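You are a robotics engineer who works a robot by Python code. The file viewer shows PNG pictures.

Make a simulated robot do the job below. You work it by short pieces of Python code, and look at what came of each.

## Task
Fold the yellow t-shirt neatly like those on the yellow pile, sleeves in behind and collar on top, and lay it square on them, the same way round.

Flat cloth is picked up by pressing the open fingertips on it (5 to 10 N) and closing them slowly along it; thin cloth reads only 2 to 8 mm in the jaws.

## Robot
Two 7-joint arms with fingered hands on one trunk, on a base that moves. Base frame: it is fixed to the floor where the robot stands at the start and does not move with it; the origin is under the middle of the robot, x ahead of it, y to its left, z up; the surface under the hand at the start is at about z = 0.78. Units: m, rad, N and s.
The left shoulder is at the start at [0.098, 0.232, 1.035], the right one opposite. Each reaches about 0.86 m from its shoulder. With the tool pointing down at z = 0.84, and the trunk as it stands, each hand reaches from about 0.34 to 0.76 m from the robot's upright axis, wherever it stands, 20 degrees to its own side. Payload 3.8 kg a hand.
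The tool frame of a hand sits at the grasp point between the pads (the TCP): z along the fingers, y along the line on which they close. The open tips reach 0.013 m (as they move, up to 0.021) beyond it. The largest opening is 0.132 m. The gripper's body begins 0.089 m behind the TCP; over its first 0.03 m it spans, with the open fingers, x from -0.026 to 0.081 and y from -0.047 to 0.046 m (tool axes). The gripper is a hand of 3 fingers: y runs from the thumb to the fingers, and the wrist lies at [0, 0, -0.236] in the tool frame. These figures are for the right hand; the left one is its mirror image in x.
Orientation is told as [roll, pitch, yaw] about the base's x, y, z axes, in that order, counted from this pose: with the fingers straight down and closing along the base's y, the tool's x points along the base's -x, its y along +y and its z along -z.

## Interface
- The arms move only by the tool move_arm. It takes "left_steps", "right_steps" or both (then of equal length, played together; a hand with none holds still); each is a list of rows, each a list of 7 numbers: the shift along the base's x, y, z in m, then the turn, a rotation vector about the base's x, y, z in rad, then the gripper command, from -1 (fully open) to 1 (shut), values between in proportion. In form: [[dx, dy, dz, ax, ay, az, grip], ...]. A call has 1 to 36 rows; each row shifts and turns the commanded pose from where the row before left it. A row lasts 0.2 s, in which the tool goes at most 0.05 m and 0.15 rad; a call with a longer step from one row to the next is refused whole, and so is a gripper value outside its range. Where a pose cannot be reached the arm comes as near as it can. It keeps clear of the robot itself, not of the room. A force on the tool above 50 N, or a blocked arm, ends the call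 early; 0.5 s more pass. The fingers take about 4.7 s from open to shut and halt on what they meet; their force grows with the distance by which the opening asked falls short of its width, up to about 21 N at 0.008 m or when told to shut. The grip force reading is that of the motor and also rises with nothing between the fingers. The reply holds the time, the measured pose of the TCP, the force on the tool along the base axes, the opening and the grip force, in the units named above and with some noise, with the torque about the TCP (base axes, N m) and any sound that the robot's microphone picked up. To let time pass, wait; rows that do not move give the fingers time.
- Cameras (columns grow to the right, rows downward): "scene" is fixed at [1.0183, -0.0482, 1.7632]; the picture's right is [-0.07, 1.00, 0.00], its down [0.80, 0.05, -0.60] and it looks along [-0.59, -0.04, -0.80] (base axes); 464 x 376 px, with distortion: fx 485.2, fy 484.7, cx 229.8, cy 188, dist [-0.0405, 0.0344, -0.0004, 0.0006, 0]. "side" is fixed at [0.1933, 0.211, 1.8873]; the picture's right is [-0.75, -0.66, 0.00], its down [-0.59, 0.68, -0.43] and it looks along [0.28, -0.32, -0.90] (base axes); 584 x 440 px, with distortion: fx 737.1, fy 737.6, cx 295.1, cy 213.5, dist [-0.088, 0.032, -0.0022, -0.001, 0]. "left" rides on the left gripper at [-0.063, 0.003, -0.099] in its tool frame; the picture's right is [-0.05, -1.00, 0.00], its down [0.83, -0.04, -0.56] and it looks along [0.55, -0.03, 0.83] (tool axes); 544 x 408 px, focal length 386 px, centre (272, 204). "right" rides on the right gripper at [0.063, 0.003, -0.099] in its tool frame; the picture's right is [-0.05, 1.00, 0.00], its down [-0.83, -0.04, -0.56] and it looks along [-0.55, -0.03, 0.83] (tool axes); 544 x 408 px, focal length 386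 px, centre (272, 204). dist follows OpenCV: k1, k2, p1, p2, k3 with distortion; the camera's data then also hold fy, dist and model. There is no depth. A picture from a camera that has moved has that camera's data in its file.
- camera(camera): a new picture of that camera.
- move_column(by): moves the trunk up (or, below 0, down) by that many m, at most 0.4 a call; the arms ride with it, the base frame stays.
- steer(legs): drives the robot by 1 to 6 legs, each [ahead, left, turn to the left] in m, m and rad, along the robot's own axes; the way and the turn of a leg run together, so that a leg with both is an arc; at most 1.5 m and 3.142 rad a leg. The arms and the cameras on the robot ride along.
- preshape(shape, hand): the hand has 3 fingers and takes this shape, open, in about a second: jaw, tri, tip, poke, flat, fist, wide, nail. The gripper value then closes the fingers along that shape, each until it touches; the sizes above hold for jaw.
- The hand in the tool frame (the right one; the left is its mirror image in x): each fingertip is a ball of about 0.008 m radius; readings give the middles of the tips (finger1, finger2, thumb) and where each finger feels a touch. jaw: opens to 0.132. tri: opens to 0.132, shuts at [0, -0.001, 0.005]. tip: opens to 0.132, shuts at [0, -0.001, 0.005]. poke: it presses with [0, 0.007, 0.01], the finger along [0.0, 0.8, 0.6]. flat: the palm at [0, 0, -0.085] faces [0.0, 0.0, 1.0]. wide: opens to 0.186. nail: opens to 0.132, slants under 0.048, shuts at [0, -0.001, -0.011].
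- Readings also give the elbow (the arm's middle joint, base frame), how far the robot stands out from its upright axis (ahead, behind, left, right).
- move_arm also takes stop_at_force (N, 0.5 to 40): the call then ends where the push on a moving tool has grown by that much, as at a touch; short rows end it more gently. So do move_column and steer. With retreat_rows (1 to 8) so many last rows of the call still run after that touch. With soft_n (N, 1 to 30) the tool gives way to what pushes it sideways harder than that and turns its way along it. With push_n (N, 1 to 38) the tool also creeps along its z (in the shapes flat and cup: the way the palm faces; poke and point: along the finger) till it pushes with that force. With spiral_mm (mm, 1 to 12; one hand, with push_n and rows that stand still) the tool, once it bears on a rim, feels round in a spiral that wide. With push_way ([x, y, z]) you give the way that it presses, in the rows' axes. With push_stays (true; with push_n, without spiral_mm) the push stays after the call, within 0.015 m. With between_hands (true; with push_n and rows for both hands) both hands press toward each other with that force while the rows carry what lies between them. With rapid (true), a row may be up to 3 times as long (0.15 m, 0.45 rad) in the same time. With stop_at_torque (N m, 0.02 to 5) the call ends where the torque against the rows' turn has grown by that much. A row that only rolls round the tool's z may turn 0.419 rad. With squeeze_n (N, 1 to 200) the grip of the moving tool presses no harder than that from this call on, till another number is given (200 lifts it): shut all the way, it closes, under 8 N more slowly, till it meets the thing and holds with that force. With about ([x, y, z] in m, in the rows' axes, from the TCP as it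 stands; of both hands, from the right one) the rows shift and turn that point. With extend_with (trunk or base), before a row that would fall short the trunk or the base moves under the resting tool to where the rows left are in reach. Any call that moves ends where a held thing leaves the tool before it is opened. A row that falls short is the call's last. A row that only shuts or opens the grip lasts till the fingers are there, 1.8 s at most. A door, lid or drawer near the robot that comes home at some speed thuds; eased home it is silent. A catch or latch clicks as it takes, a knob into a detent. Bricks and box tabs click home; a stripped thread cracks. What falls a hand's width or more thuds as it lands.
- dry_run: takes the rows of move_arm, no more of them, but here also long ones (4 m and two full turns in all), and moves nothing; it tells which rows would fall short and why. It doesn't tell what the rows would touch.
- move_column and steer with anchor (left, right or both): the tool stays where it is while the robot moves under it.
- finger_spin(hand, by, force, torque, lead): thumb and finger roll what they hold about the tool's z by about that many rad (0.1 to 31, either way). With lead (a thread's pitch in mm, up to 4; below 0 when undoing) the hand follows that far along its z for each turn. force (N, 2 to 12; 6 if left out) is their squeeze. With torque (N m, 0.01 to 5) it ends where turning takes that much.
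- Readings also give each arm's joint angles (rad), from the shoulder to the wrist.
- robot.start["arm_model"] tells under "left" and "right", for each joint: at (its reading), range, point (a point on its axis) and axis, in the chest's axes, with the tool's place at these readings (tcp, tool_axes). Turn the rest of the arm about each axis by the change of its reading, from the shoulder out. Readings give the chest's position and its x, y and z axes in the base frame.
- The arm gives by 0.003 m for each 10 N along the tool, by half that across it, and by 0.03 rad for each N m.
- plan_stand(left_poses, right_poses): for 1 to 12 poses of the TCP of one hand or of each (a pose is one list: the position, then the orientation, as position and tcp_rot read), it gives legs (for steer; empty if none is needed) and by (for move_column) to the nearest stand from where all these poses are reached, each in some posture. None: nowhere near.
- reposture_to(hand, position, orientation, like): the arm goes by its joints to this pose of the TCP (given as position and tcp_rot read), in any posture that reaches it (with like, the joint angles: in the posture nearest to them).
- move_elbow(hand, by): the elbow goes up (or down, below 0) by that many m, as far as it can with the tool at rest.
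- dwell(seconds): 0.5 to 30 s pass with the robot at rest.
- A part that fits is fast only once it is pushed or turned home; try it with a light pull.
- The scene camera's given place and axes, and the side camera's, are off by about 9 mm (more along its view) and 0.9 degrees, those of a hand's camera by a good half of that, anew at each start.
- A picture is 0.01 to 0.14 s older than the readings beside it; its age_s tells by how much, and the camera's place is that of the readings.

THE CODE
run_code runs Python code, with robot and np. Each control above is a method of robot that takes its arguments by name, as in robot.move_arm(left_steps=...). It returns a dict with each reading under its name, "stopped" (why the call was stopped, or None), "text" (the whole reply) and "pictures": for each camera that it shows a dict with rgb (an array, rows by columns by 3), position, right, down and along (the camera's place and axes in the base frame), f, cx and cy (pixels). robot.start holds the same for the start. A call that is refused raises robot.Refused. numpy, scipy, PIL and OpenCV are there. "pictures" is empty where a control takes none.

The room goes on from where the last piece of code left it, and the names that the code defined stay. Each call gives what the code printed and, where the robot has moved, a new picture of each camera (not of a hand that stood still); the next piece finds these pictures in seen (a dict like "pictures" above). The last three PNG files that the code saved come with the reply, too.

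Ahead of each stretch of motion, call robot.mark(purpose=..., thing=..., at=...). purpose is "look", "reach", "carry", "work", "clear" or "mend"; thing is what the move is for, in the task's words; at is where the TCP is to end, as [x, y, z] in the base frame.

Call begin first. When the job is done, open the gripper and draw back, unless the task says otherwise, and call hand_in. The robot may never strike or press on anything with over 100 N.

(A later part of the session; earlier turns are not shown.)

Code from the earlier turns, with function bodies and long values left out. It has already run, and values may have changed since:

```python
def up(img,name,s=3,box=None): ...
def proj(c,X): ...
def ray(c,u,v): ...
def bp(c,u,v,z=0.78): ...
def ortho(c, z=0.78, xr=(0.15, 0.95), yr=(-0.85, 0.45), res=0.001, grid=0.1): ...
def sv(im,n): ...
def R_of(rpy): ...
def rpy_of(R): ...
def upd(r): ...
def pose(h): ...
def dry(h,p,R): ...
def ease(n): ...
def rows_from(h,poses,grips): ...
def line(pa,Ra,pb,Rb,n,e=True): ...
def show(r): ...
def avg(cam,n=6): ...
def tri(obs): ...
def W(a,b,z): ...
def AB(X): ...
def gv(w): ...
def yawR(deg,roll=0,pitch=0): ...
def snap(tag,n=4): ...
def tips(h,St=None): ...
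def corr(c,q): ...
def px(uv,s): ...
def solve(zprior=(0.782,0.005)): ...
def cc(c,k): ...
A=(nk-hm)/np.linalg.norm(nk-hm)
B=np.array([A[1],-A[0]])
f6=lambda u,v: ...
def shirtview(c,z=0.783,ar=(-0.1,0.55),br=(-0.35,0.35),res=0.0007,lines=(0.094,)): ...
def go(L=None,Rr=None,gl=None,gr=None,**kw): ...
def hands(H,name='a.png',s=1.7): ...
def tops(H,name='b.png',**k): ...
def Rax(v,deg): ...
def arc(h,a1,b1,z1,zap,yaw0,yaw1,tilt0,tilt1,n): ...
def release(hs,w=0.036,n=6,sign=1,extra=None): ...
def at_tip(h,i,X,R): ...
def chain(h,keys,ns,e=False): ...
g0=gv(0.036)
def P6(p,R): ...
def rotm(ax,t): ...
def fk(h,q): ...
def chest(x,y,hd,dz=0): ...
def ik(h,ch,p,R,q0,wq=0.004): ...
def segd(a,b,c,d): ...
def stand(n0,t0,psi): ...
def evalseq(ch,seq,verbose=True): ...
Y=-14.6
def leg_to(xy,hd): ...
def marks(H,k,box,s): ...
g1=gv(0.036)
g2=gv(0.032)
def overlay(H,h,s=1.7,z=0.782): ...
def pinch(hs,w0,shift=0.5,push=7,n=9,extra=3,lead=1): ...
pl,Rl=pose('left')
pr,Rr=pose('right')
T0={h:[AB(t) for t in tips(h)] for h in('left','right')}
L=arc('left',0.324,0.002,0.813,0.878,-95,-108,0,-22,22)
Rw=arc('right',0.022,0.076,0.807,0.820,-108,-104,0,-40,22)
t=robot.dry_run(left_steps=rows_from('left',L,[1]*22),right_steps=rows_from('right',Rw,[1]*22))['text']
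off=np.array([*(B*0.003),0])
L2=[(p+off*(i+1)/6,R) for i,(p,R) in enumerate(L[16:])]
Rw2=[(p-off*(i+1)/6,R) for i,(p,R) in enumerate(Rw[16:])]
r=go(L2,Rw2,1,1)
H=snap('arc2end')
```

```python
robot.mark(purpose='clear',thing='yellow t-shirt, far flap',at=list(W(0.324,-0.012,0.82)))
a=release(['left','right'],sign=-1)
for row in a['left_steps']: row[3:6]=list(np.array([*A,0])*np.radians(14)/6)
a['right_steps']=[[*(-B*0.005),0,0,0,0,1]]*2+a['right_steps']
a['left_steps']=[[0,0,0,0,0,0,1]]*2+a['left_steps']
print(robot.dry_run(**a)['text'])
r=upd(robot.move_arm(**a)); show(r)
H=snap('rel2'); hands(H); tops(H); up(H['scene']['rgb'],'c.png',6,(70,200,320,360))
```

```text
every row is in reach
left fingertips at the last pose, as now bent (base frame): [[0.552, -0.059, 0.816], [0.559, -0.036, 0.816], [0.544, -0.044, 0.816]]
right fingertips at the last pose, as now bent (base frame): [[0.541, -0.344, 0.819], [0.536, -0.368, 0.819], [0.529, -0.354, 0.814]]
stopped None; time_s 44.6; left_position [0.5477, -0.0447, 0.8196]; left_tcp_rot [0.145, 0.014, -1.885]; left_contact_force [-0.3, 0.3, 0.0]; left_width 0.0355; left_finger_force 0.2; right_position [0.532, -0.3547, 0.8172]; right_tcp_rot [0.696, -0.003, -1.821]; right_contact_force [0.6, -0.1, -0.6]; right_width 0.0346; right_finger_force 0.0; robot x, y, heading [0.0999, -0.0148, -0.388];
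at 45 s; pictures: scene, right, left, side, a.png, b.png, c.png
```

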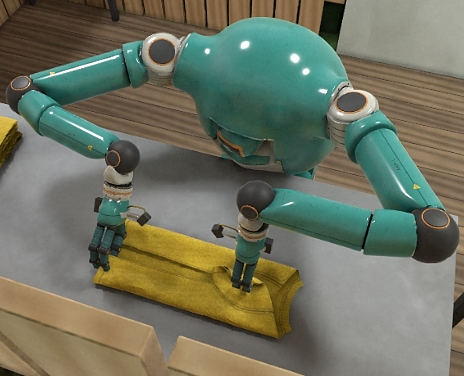

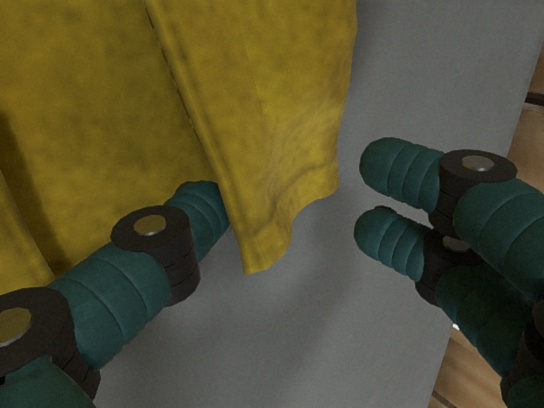

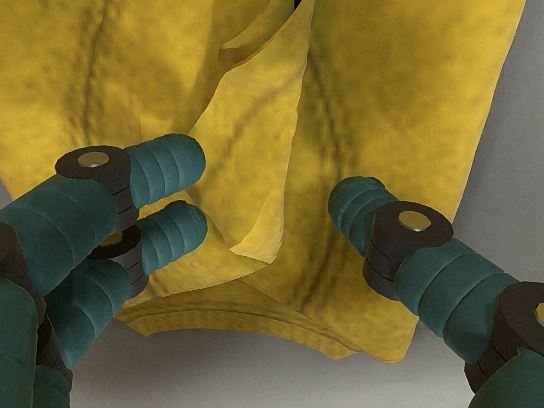

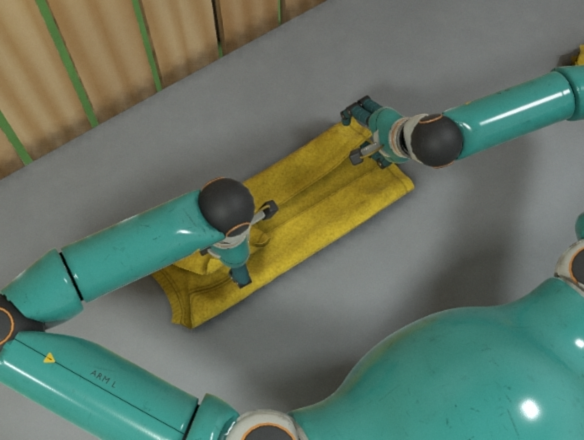

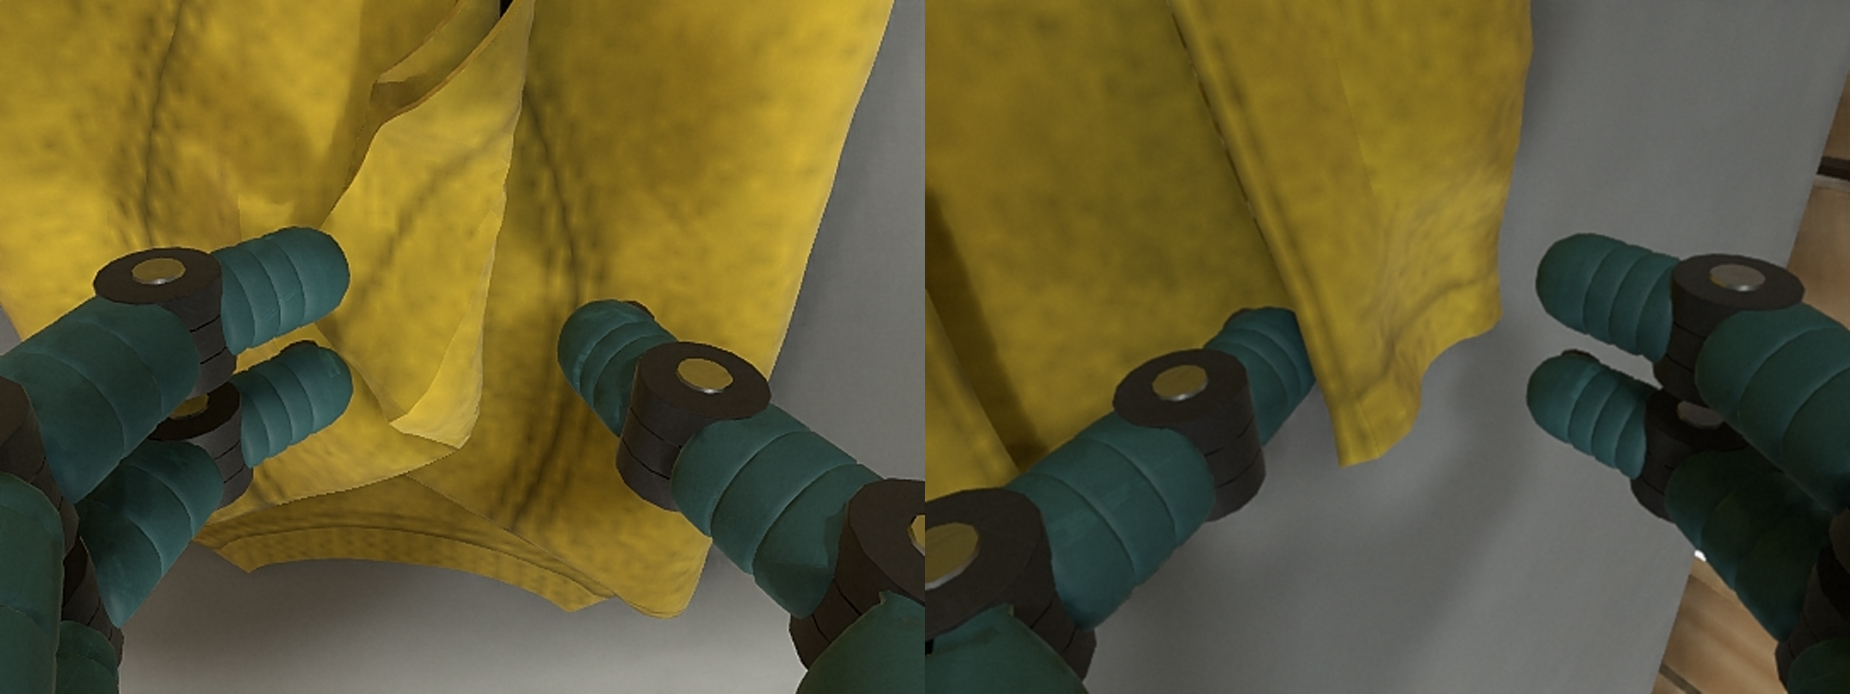

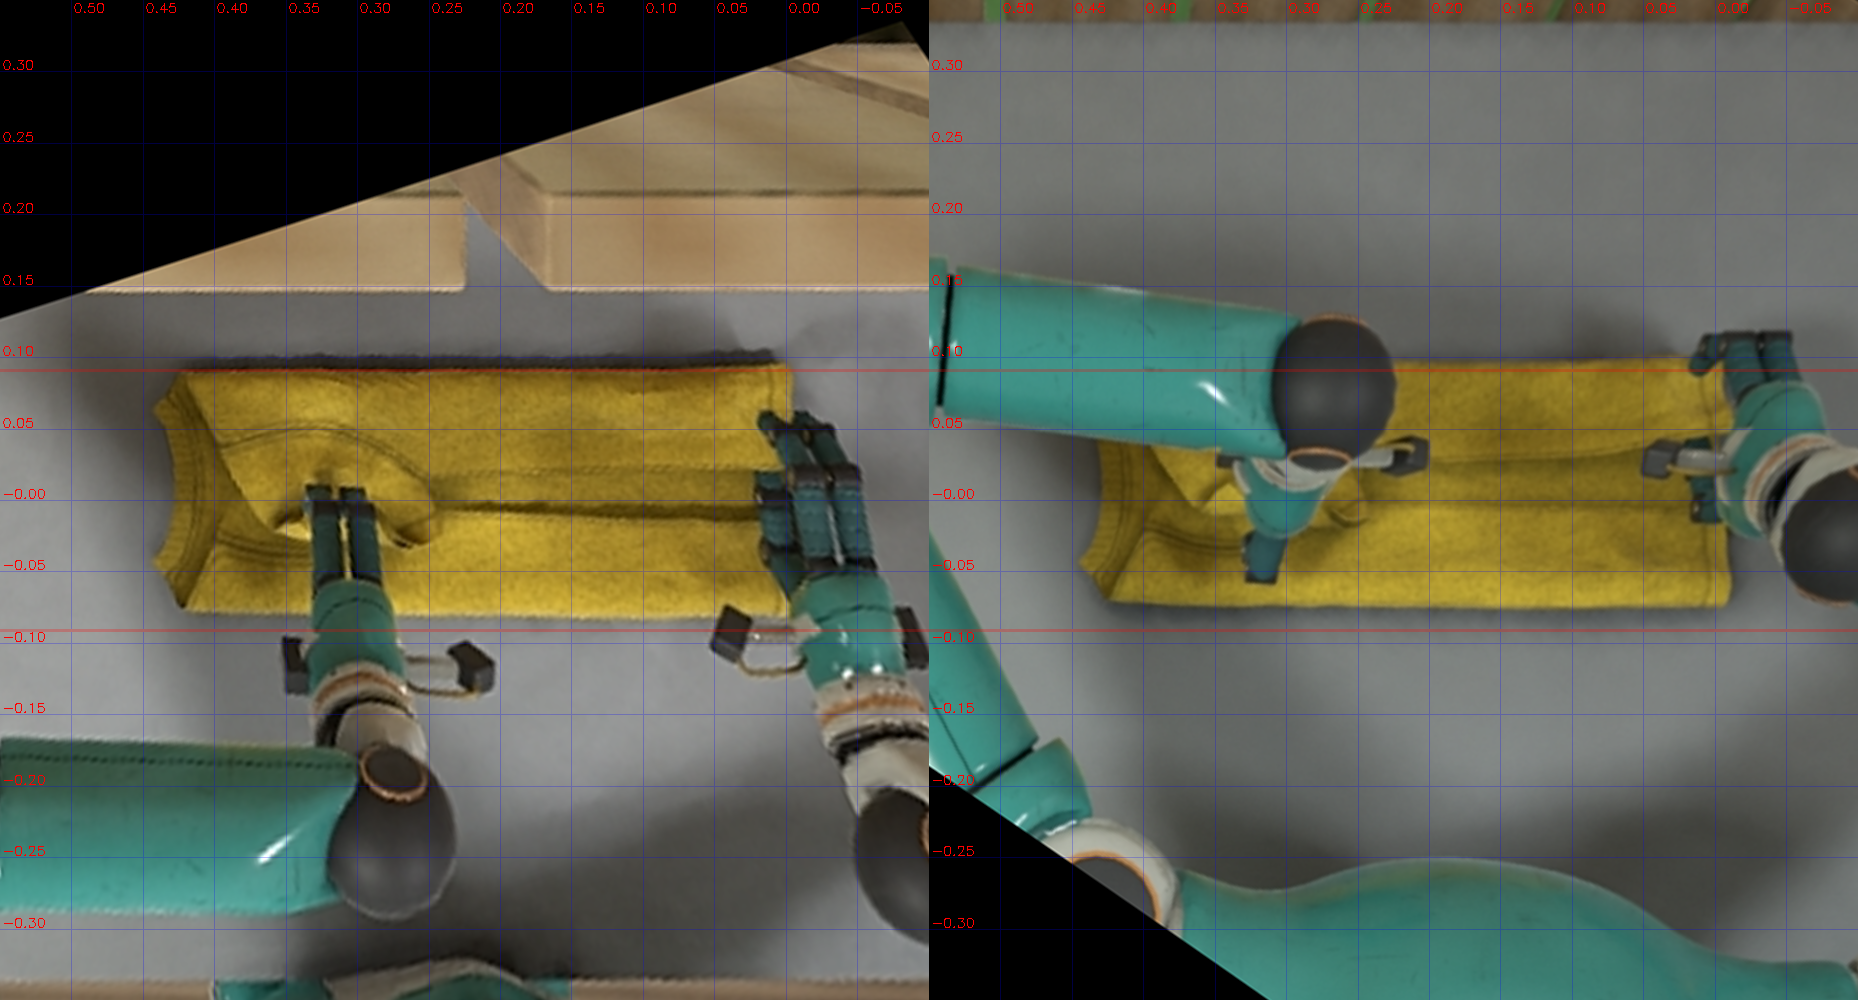

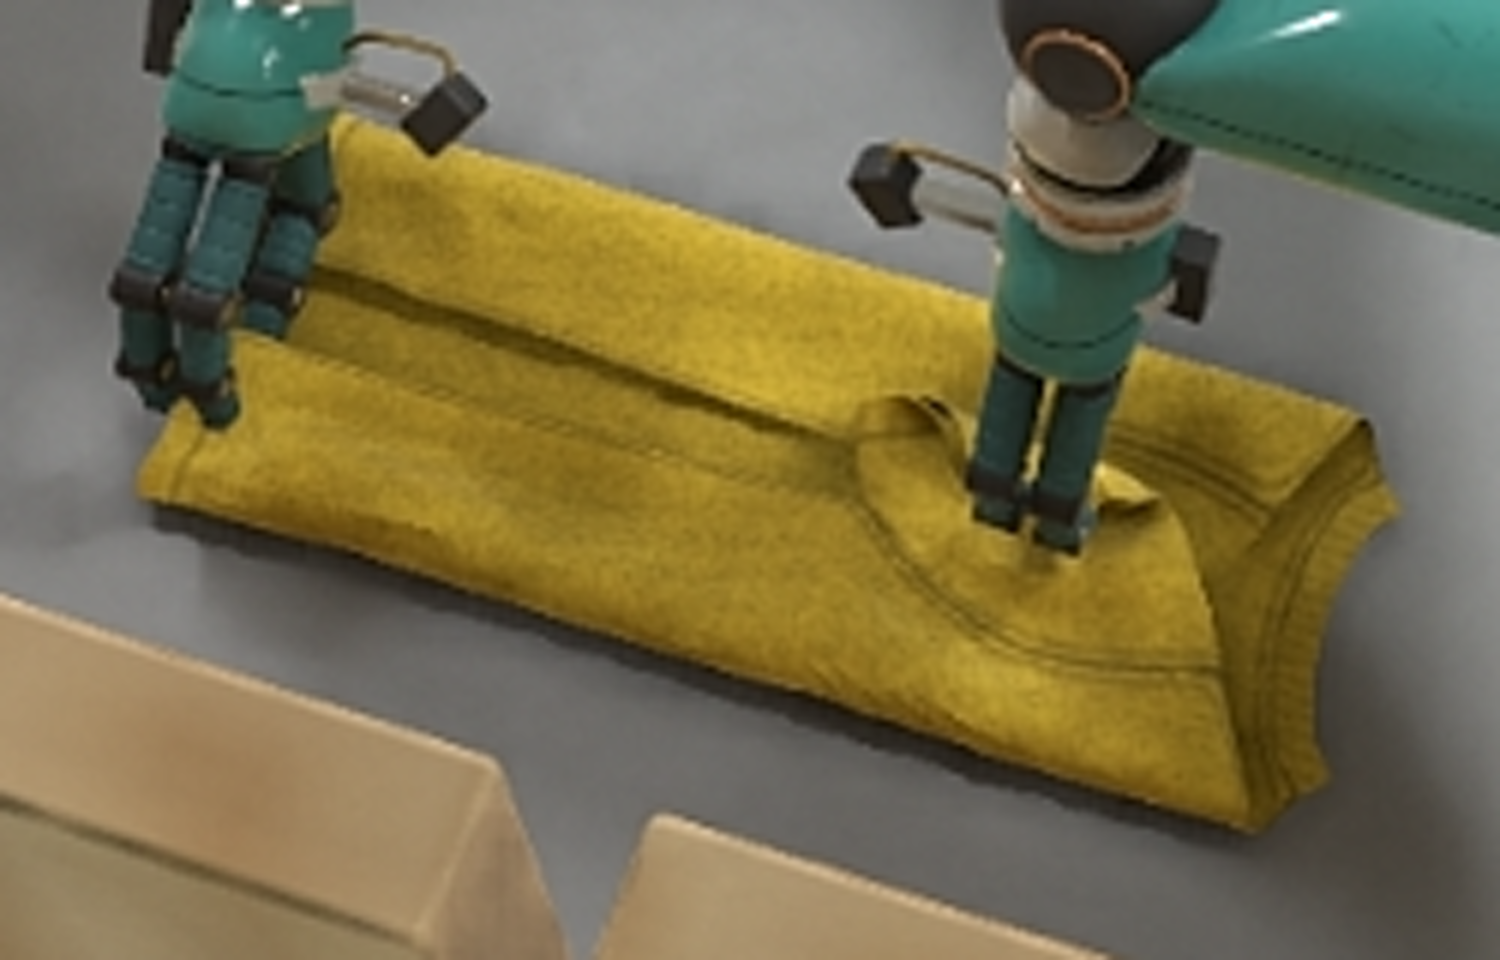

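```python
for h in('left','right'): print(h,[np.r_[AB(t),t[2]].round(3) for t in tips(h)])
pl,Rl=pose('left'); pr,Rr=pose('right')
al=AB(pl)
RL=Rax(A,3)@yawR(-104)
L=chain('left',[(W(al[0]+0.002,al[1]-0.012,0.8155),Rax(A,0)@yawR(-106)),(W(al[0]+0.006,-0.062,0.8135),RL),(W(al[0]+0.006,-0.092,0.813),RL),(W(al[0]+0.003,-0.098,0.845),RL)],[3,4,3,3])
Rw=chain('right',[at_tip('right',2,W(0.016,0.012,0.801),Rax(A,-33)@yawR(-104)),at_tip('right',2,W(0.012,-0.02,0.822),Rax(A,-20)@yawR(-96)),(W(0.018,-0.035,0.85),Rax(A,-6)@yawR(-70))],[4,4,5])
t=robot.dry_run(left_steps=rows_from('left',L,[g0]*13),right_steps=rows_from('right',Rw,[g0]*13))['text']; print(t)
if t.startswith('every row'):
    robot.mark(purpose='work',thing='yellow t-shirt, smooth the far sleeve tip',at=list(L[-1][0]))
    r=go(L,Rw,g0,g0); show(r)
    H=snap('sweep2'); hands(H); tops(H); up(H['scene']['rgb'],'c.png',6,(70,200,320,360))
```

```text
left [array([0.312, 0.013, 0.818]), array([0.336, 0.015, 0.818]), array([ 0.328, -0.038,  0.812])]
right [array([0.034, 0.074, 0.829]), array([0.01 , 0.073, 0.829]), array([0.021, 0.032, 0.797])]
every row is in reach
left fingertips at the last pose, as now bent (base frame): [[0.488, -0.039, 0.838], [0.494, -0.015, 0.838], [0.44, -0.014, 0.842]]
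right fingertips at the last pose, as now bent (base frame): [[0.469, -0.316, 0.846], [0.477, -0.338, 0.848], [0.423, -0.346, 0.844]]
stopped None; time_s 47.8; left_position [0.4663, -0.0206, 0.8441]; left_tcp_rot [-0.052, -0.005, -1.815]; left_contact_force [-0.1, 0.5, -0.2]; left_width 0.0358; left_finger_force 0.0; right_position [0.448, -0.3363, 0.8506]; right_tcp_rot [0.087, -0.058, -1.22]; right_contact_force [0.2, -0.2, -0.1]; right_width 0.0349; right_finger_force 0.0; robot x, y, heading [0.0999, -0.0148, -0.388];
at 48 s; pictures: scene, right, left, side, a.png, b.png, c.png
```

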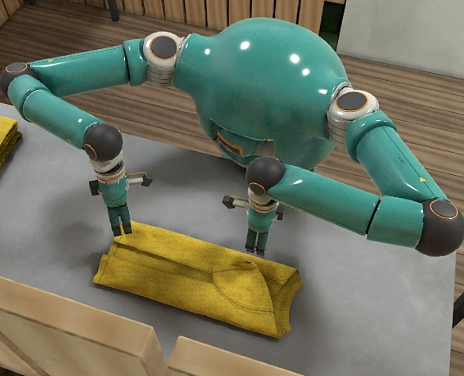

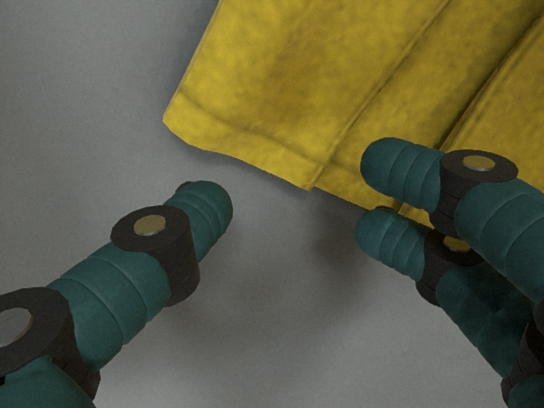

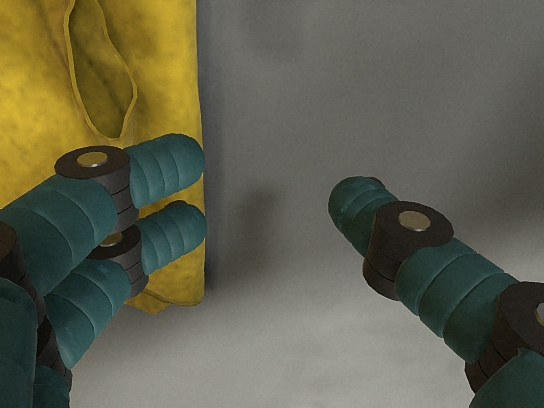

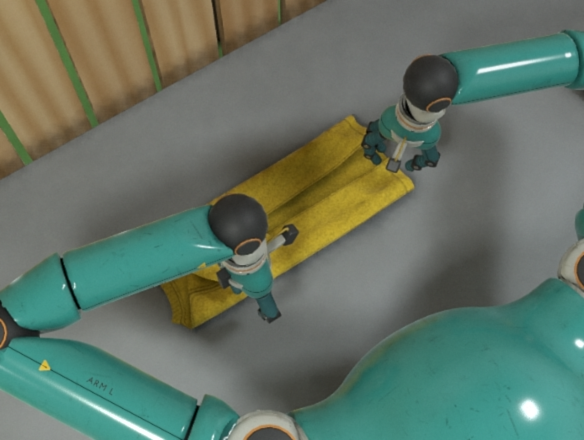

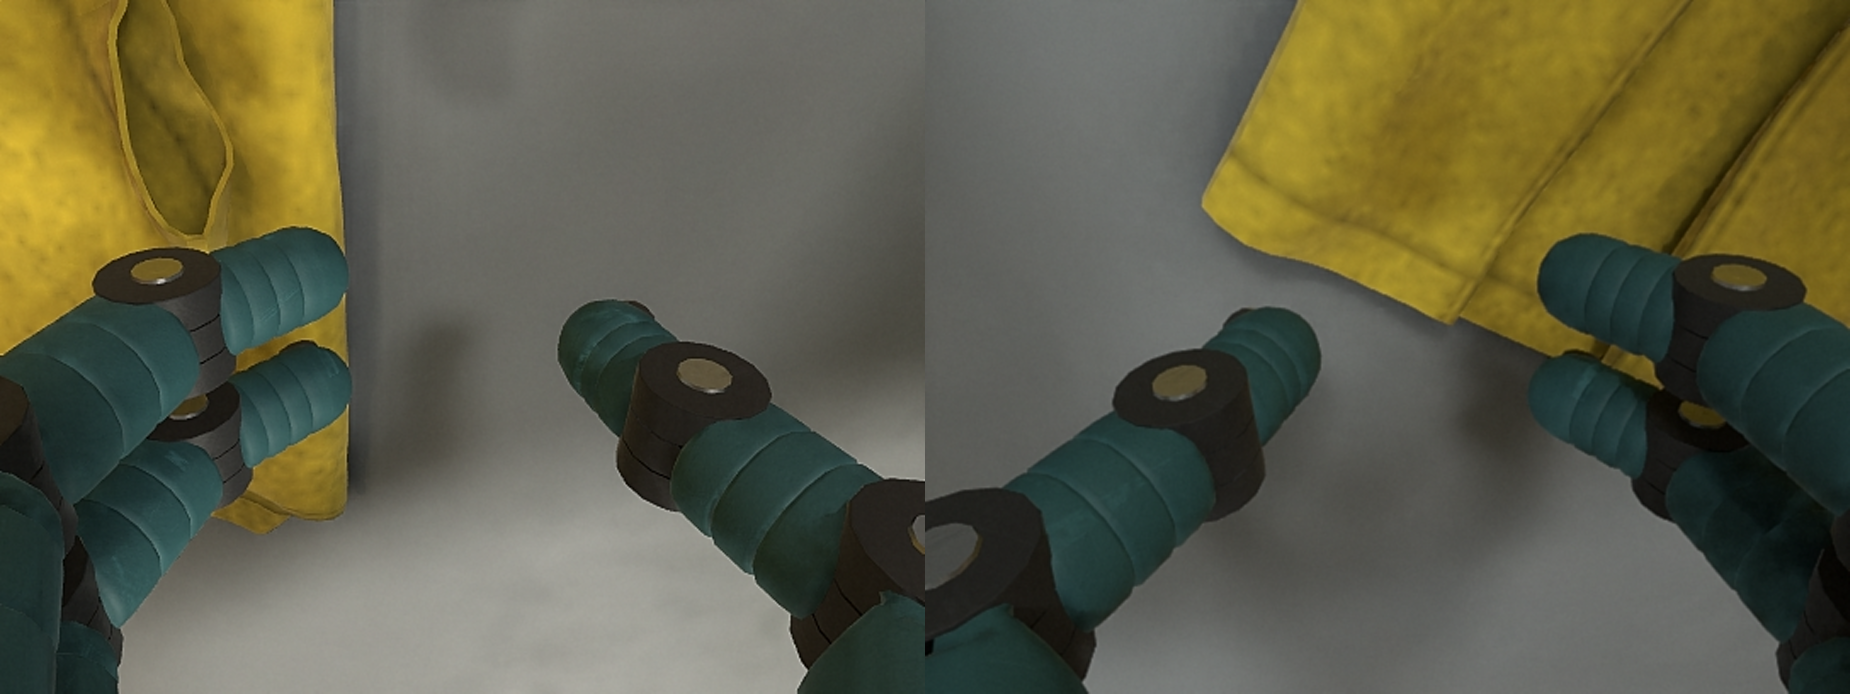

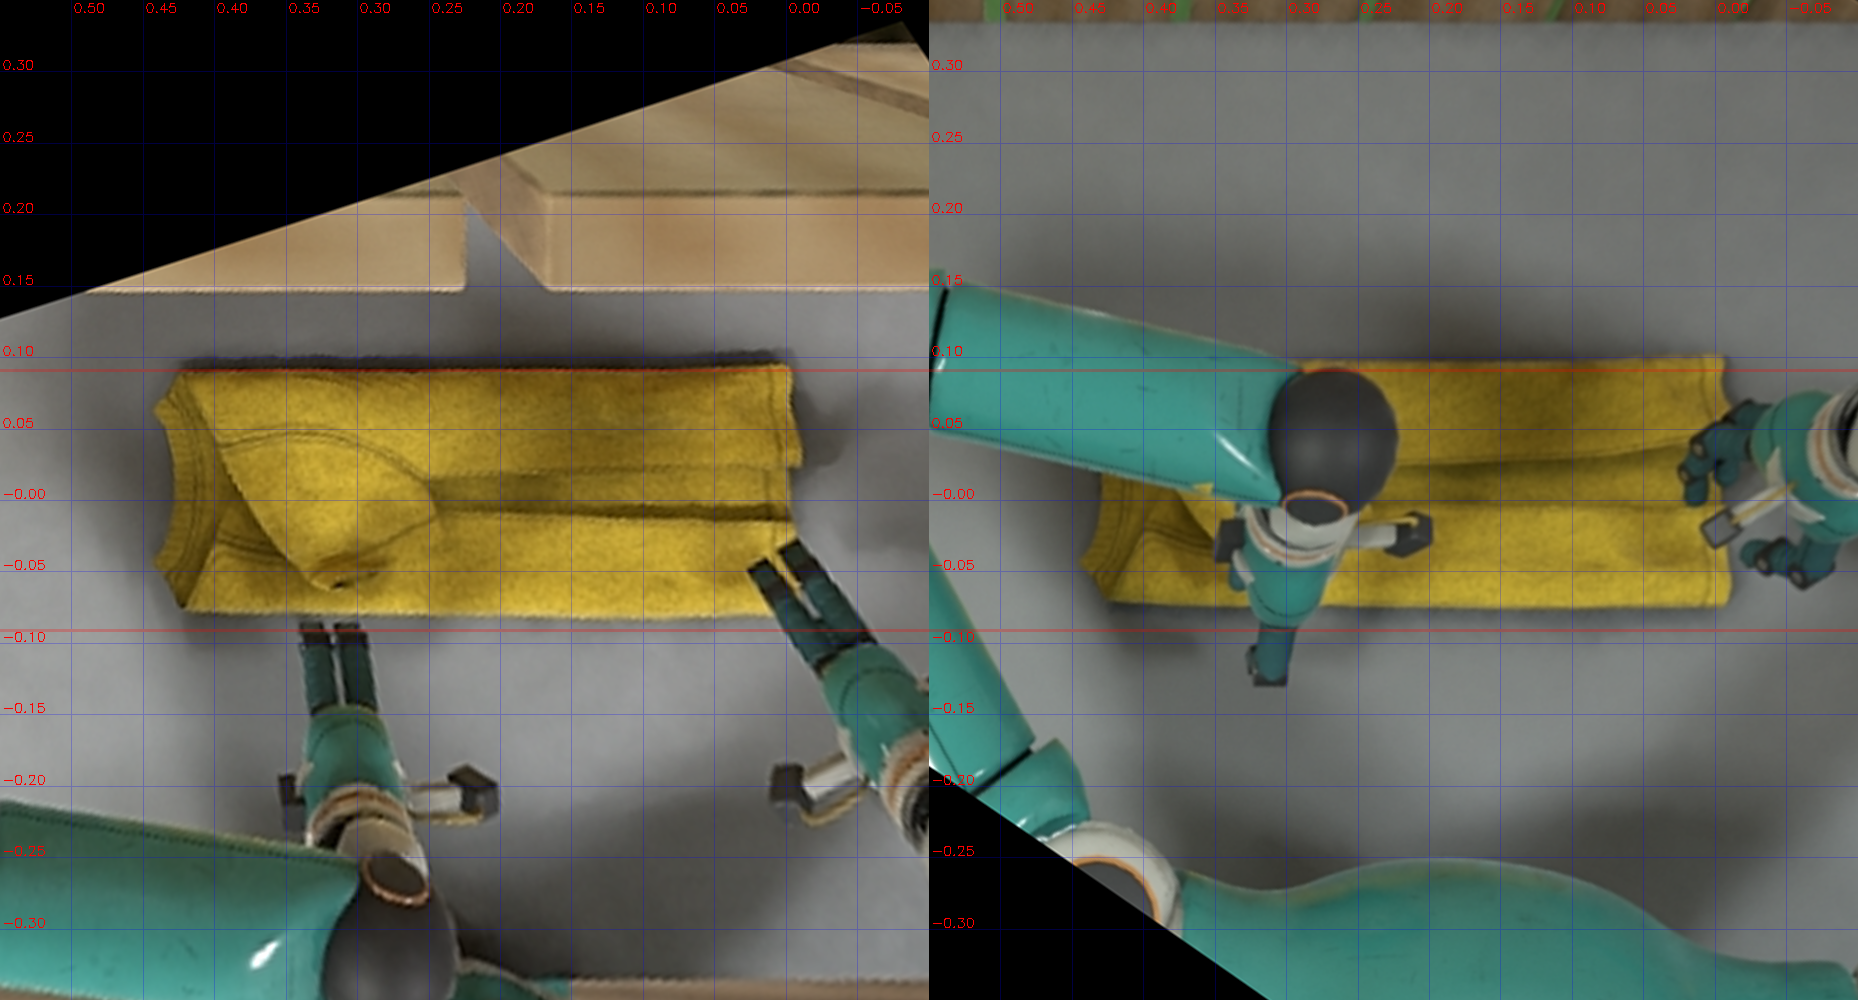

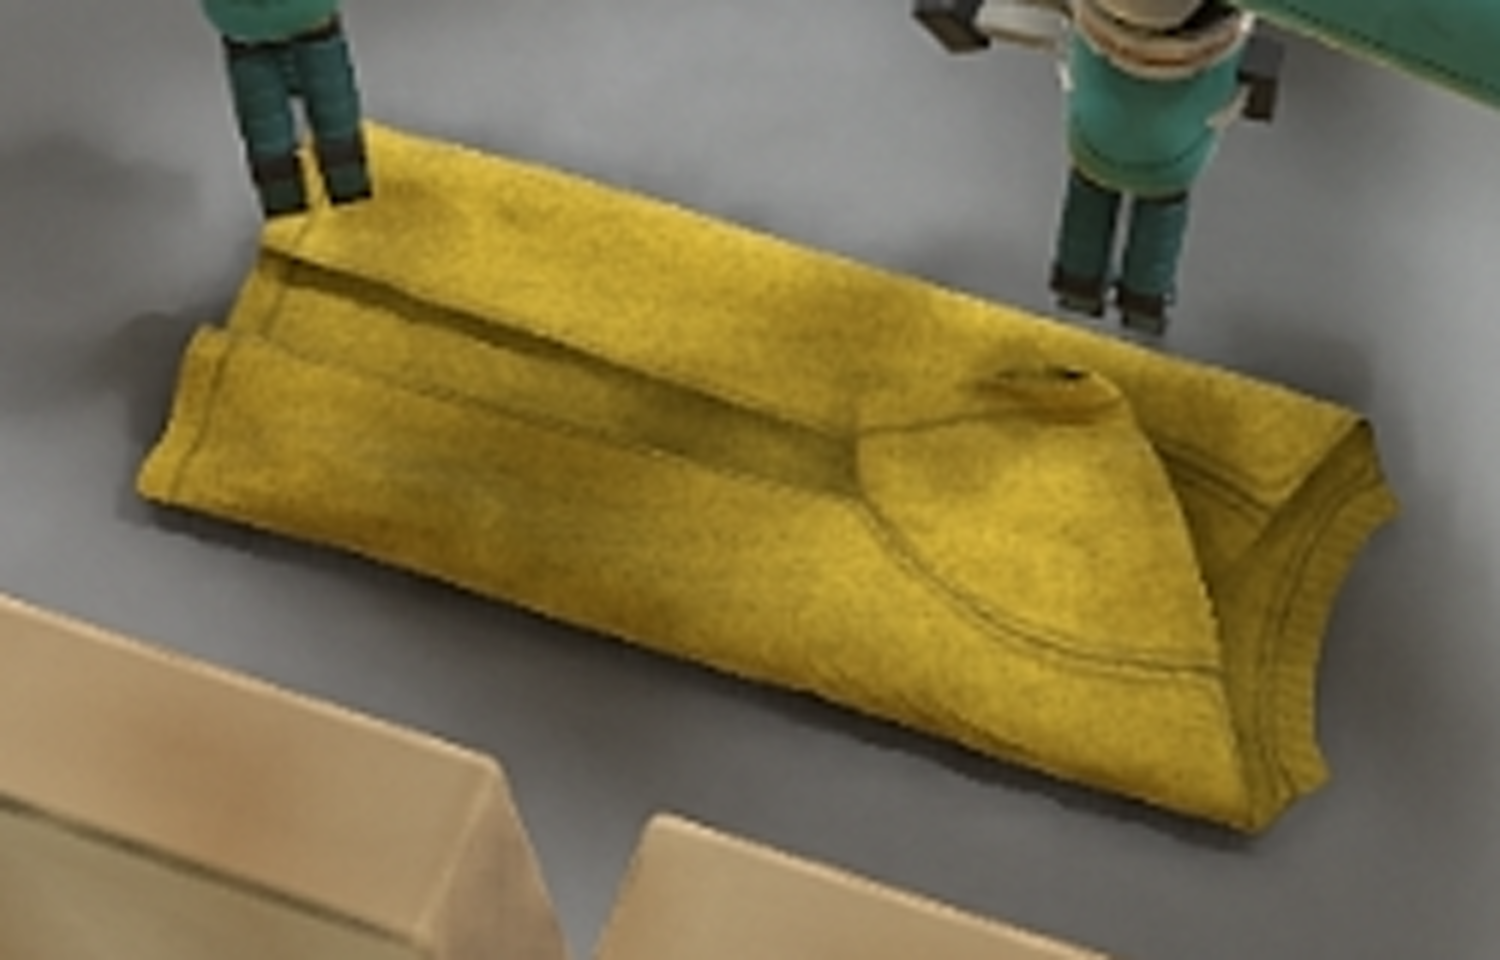

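```python
def arcA(p,Rbase,a1,b1,z1,zap,tilt1,n,tilt0=0):
    a0,b0=AB(p); out=[]
    for s in ease(n)[1:]:
        th=np.pi*s; u=(1-np.cos(th))/2
        z=p[2]+(z1-p[2])*u+(zap-(p[2]+z1)/2)*np.sin(th)
        out.append((W(a0+(a1-a0)*u,b0+(b1-b0)*u,z),Rax(B,-(tilt0+(tilt1-tilt0)*s))@Rbase))
    return out
g3=gv(0.042)
RLh=Rax(A,2)@yawR(Y); RRh=Rax(A,-3)@yawR(Y)
hl=W(0.029,0.066,0.83); hr=W(0.027,-0.049,0.83)
L0=chain('left',[(W(0.27,-0.03,0.875),yawR(-88)),(W(0.10,0.066,0.865),yawR(-32)),(hl,RLh)],[4,8,4])
R0_=chain('right',[(W(0.02,-0.055,0.855),Rax(A,-4)@yawR(-30)),(hr,RRh)],[9,7])
for tl in(20,30,40):
    La=arcA(W(0.05,0.066,0.797),RLh,0.37,0.064,0.826,0.925,tl,12); Ra=arcA(W(0.05,-0.049,0.797),RRh,0.37,-0.049,0.826,0.925,tl,12)
    Ls=L0+[(W(0.05,0.066,0.797),RLh)]+La; Rs=R0_+[(W(0.05,-0.049,0.797),RRh)]+Ra
    print(tl,robot.dry_run(left_steps=rows_from('left',Ls,[g3]*len(Ls)),right_steps=rows_from('right',Rs,[g3]*len(Rs)))['text'])
print(np.abs(np.array(rows_from('left',L0,[0]*16))).max(0))
```

```text
20 every row is in reach
left fingertips at the last pose, as now bent (base frame): [[0.65, -0.002, 0.812], [0.627, 0.004, 0.813], [0.626, -0.047, 0.832]]
right fingertips at the last pose, as now bent (base frame): [[0.518, 0.032, 0.81], [0.541, 0.027, 0.812], [0.517, -0.018, 0.831]]
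30 every row is in reach
left fingertips at the last pose, as now bent (base frame): [[0.65, -0.005, 0.809], [0.626, 0.001, 0.809], [0.627, -0.046, 0.836]]
right fingertips at the last pose, as now bent (base frame): [[0.517, 0.03, 0.807], [0.541, 0.025, 0.809], [0.518, -0.016, 0.835]]
40 right hand would fall short: row 29 (row 29: joint 2, 6 at its end (1 is at the shoulder); short by 0.007 m and 0.017 rad; no clear posture reaches the last pose from here; it does with the base 0.141 m ahead and 0.141 to the left; with extend_with the robot looks for a place from which the rows are in reach)
left fingertips at the last pose, as now bent (base frame): [[0.649, -0.008, 0.805], [0.626, -0.002, 0.806], [0.627, -0.044, 0.841]]
right fingertips at the last pose, as now bent (base frame): [[0.516, 0.026, 0.803], [0.54, 0.022, 0.805], [0.518, -0.014, 0.84]]
[0.01259911 0.02358683 0.00875    0.00346275 0.01310192 0.12217305
 0.        ]
at 48 s; pictures: scene, side
```

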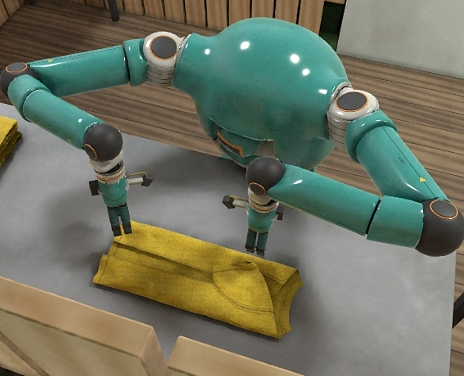

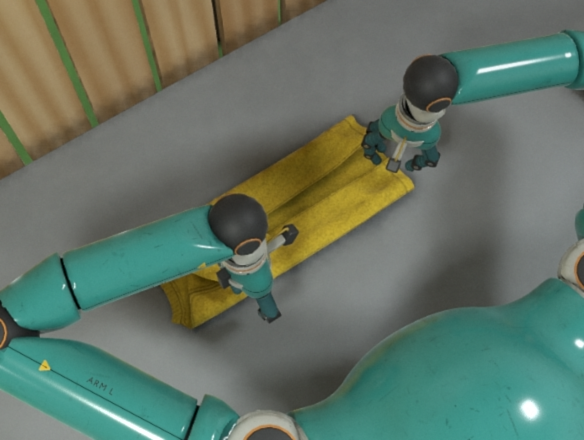

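```python
robot.mark(purpose='reach',thing='yellow t-shirt, hem',at=list(hl))
gs=list(np.linspace(g0,g0,13))+[g3]*3
r=go(L0,R0_,gs,gs); print(r['text'])
H=snap('hover3')
sv(np.hstack([overlay(H,'left',z=0.787),overlay(H,'right',z=0.787)]),'a.png'); tops(H)
```

```text
time_s: 51.5
left_position: [0.5486, -0.3513, 0.8298]
left_tcp_rot: [0.002, 0.04, -0.251]
left_contact_force: [0.2, 0.7, 0.1]
left_torque: [-0.11, 0.03, 0.01]
left_width: 0.0416
left_finger_force: 0.1
left_shape: jaw
left_fingertips: [[-0.0117, 0.0296, 0.0056], [0.0112, 0.0289, 0.0046], [-0.0002, -0.03, 0.0042]]
left_joint angles: [2.286, 0.22, -1.447, 0.862, -1.342, 1.557, -0.309]
left_elbow: [0.512, -0.0591, 1.069]
right_position: [0.4381, -0.3241, 0.8294]
right_tcp_rot: [0.004, -0.058, -0.258]
right_contact_force: [0.1, -0.4, -0.1]
right_torque: [0.06, 0.01, 0.02]
right_width: 0.0406
right_finger_force: 0.1
right_shape: jaw
right_fingertips: [[0.0119, 0.0292, 0.0058], [-0.013, 0.0286, 0.0047], [-0.0007, -0.0298, 0.0041]]
right_joint angles: [1.843, 1.234, -1.065, 2.213, 1.623, -1.627, -0.291]
right_elbow: [0.246, -0.5599, 1.04]
left joints allow a turn about the tool's z of: [2.618, -3.316]
right joints allow a turn about the tool's z of: [3.316, -2.618]
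trunk travel left (down, up): [-0.324, 0.158]
robot x, y, heading: [0.0999, -0.0148, -0.388]
stands out: [0.64, 0.28, 0.31, 0.51]
chest position: [0.1465, -0.0356, 1.0229]
chest axes: [[0.7922, -0.3255, -0.5163], [0.3801, 0.925, -0.0001], [0.4775, -0.1962, 0.8564]]
at 51 s; pictures: scene, right, left, side, a.png, b.png
```

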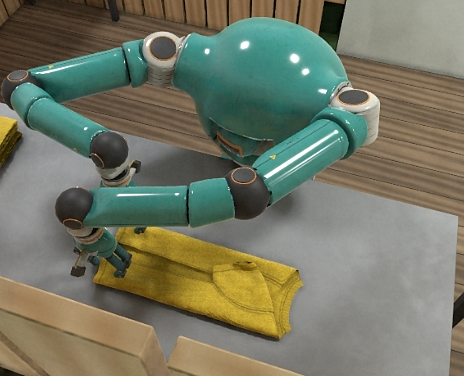

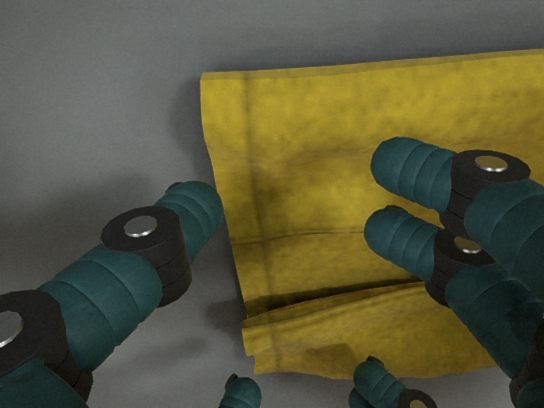

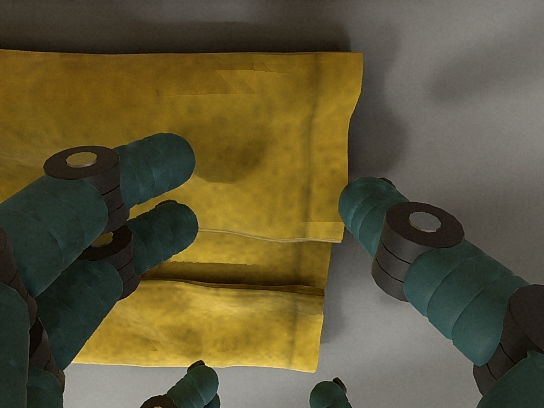

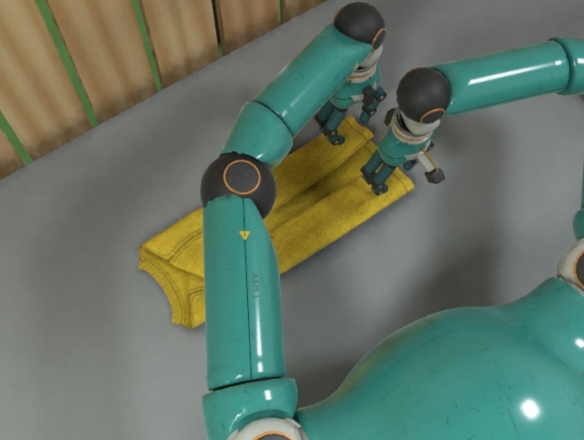

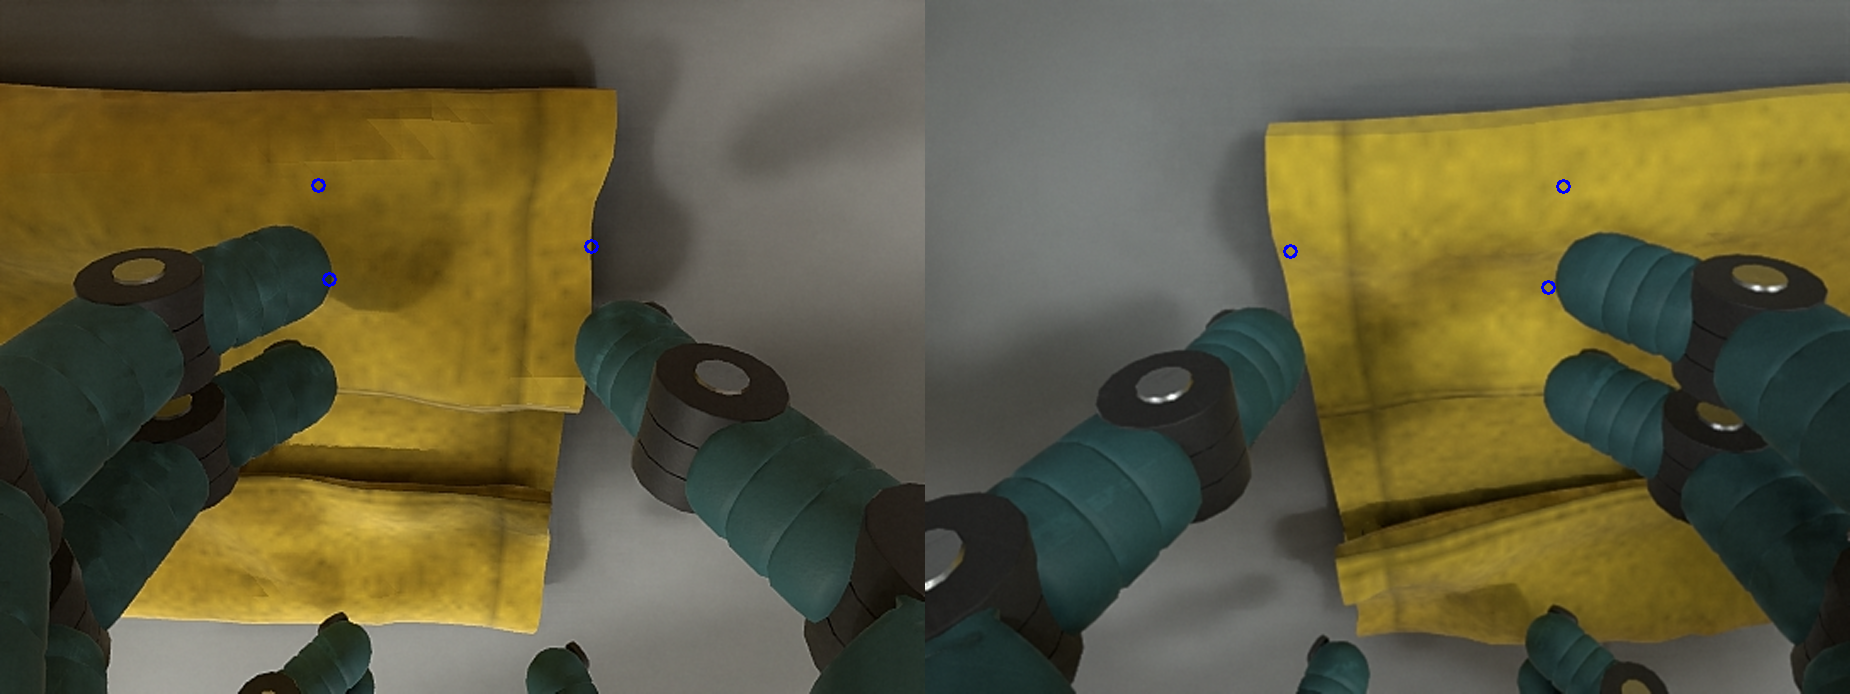

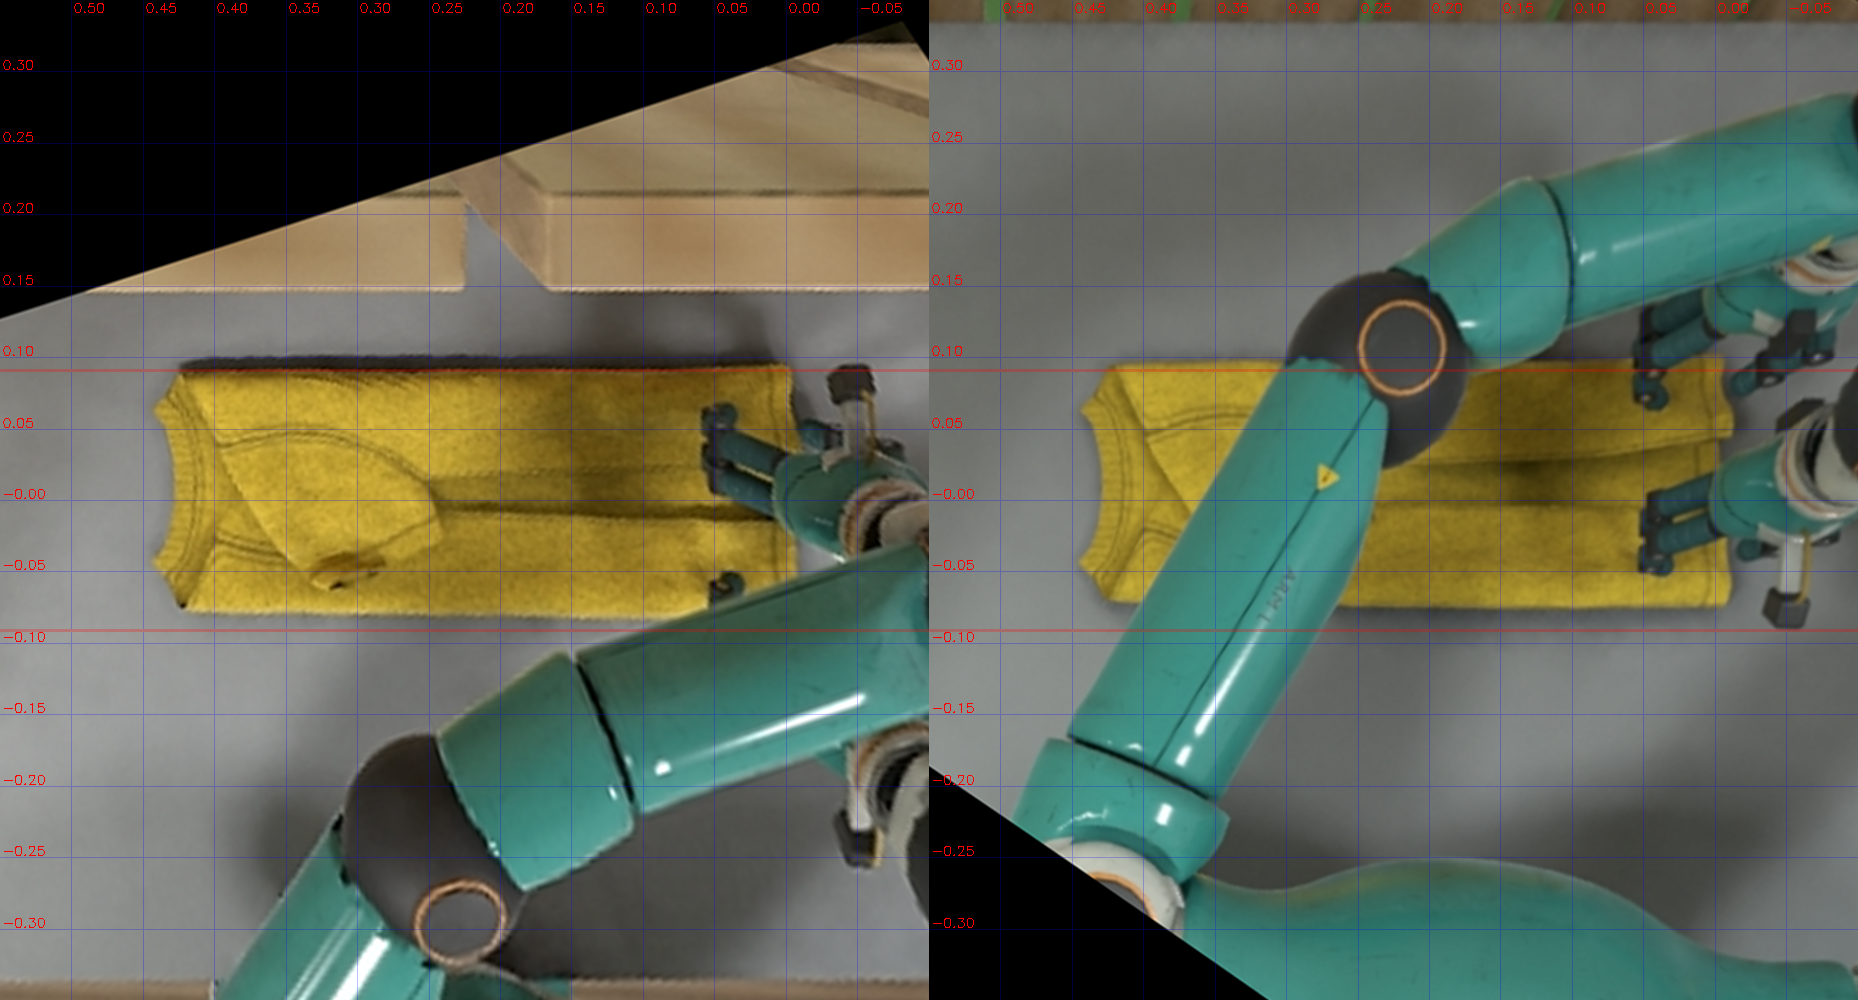

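```python
pl,Rl=pose('left'); pr,Rr=pose('right')
r=go(line(pl,Rl,W(0.035,0.066,0.805),RLh,4),line(pr,Rr,W(0.031,-0.049,0.804),RRh,4),g3,g3); show(r)
r=upd(robot.move_arm(left_steps=[[0,0,0,0,0,0,g3]]*7,right_steps=[[0,0,0,0,0,0,g3]]*7,push_n=7)); show(r)
T0={h:[AB(t) for t in tips(h)] for h in('left','right')}; print(T0)
Hp=snap('press3',2); hands(Hp,'c.png')
if min(r['left_contact_force'][2],r['right_contact_force'][2])>3:
    robot.mark(purpose='work',thing='yellow t-shirt, pinch up the hem',at=list(W(0.055,0.066,0.797)))
    r=pinch(['left','right'],0.042,shift=0.45,push=8,n=11); show(r)
H=snap('pinch3'); hands(H); tops(H)
print(AB(pose('left')[0]),AB(pose('right')[0]))
```

```text
stopped None; time_s 52.6; left_position [0.5512, -0.3464, 0.8057]; left_tcp_rot [0.0, 0.038, -0.255]; left_contact_force [-0.1, 0.4, 0.2]; left_width 0.0416; left_finger_force 0.1; right_position [0.437, -0.32, 0.8042]; right_tcp_rot [0.0, -0.049, -0.251]; right_contact_force [0.0, -0.5, 0.2]; right_width 0.0406; right_finger_force 0.0; robot x, y, heading [0.0999, -0.0148, -0.388]; 
stopped None; time_s 54.5; left_position [0.551, -0.3466, 0.799]; left_tcp_rot [0.001, 0.037, -0.253]; left_contact_force [0.1, -0.3, 7.8]; left_width 0.0422; left_finger_force 0.1; right_position [0.4384, -0.3203, 0.7958]; right_tcp_rot [0.003, -0.052, -0.251]; right_contact_force [0.3, -1.1, 7.1]; right_width 0.0422; right_finger_force 0.0; robot x, y, heading [0.0999, -0.0148, -0.388]; 
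{'left': [array([0.06391766, 0.07820974]), array([0.06318177, 0.05536347]), array([0.00429889, 0.06685823])], 'right': [array([ 0.0592665 , -0.06126151]), array([ 0.05965386, -0.03649629]), array([ 0.00161177, -0.04780342])]}
stopped None; time_s 57.7; left_position [0.5544, -0.3286, 0.796]; left_tcp_rot [-0.005, 0.032, -0.257]; left_contact_force [-1.5, -1.4, 7.5]; left_width 0.0144; left_finger_force 21.0; right_position [0.4424, -0.3028, 0.7933]; right_tcp_rot [-0.009, -0.049, -0.253]; right_contact_force [0.7, -2.1, 7.2]; right_width 0.0144; right_finger_force 20.9; robot x, y, heading [0.0999, -0.0148, -0.388]; 
[0.05257073 0.06552731] [ 0.04933926 -0.04936045]
at 58 s; pictures: scene, right, left, side, c.png, a.png, b.png
```

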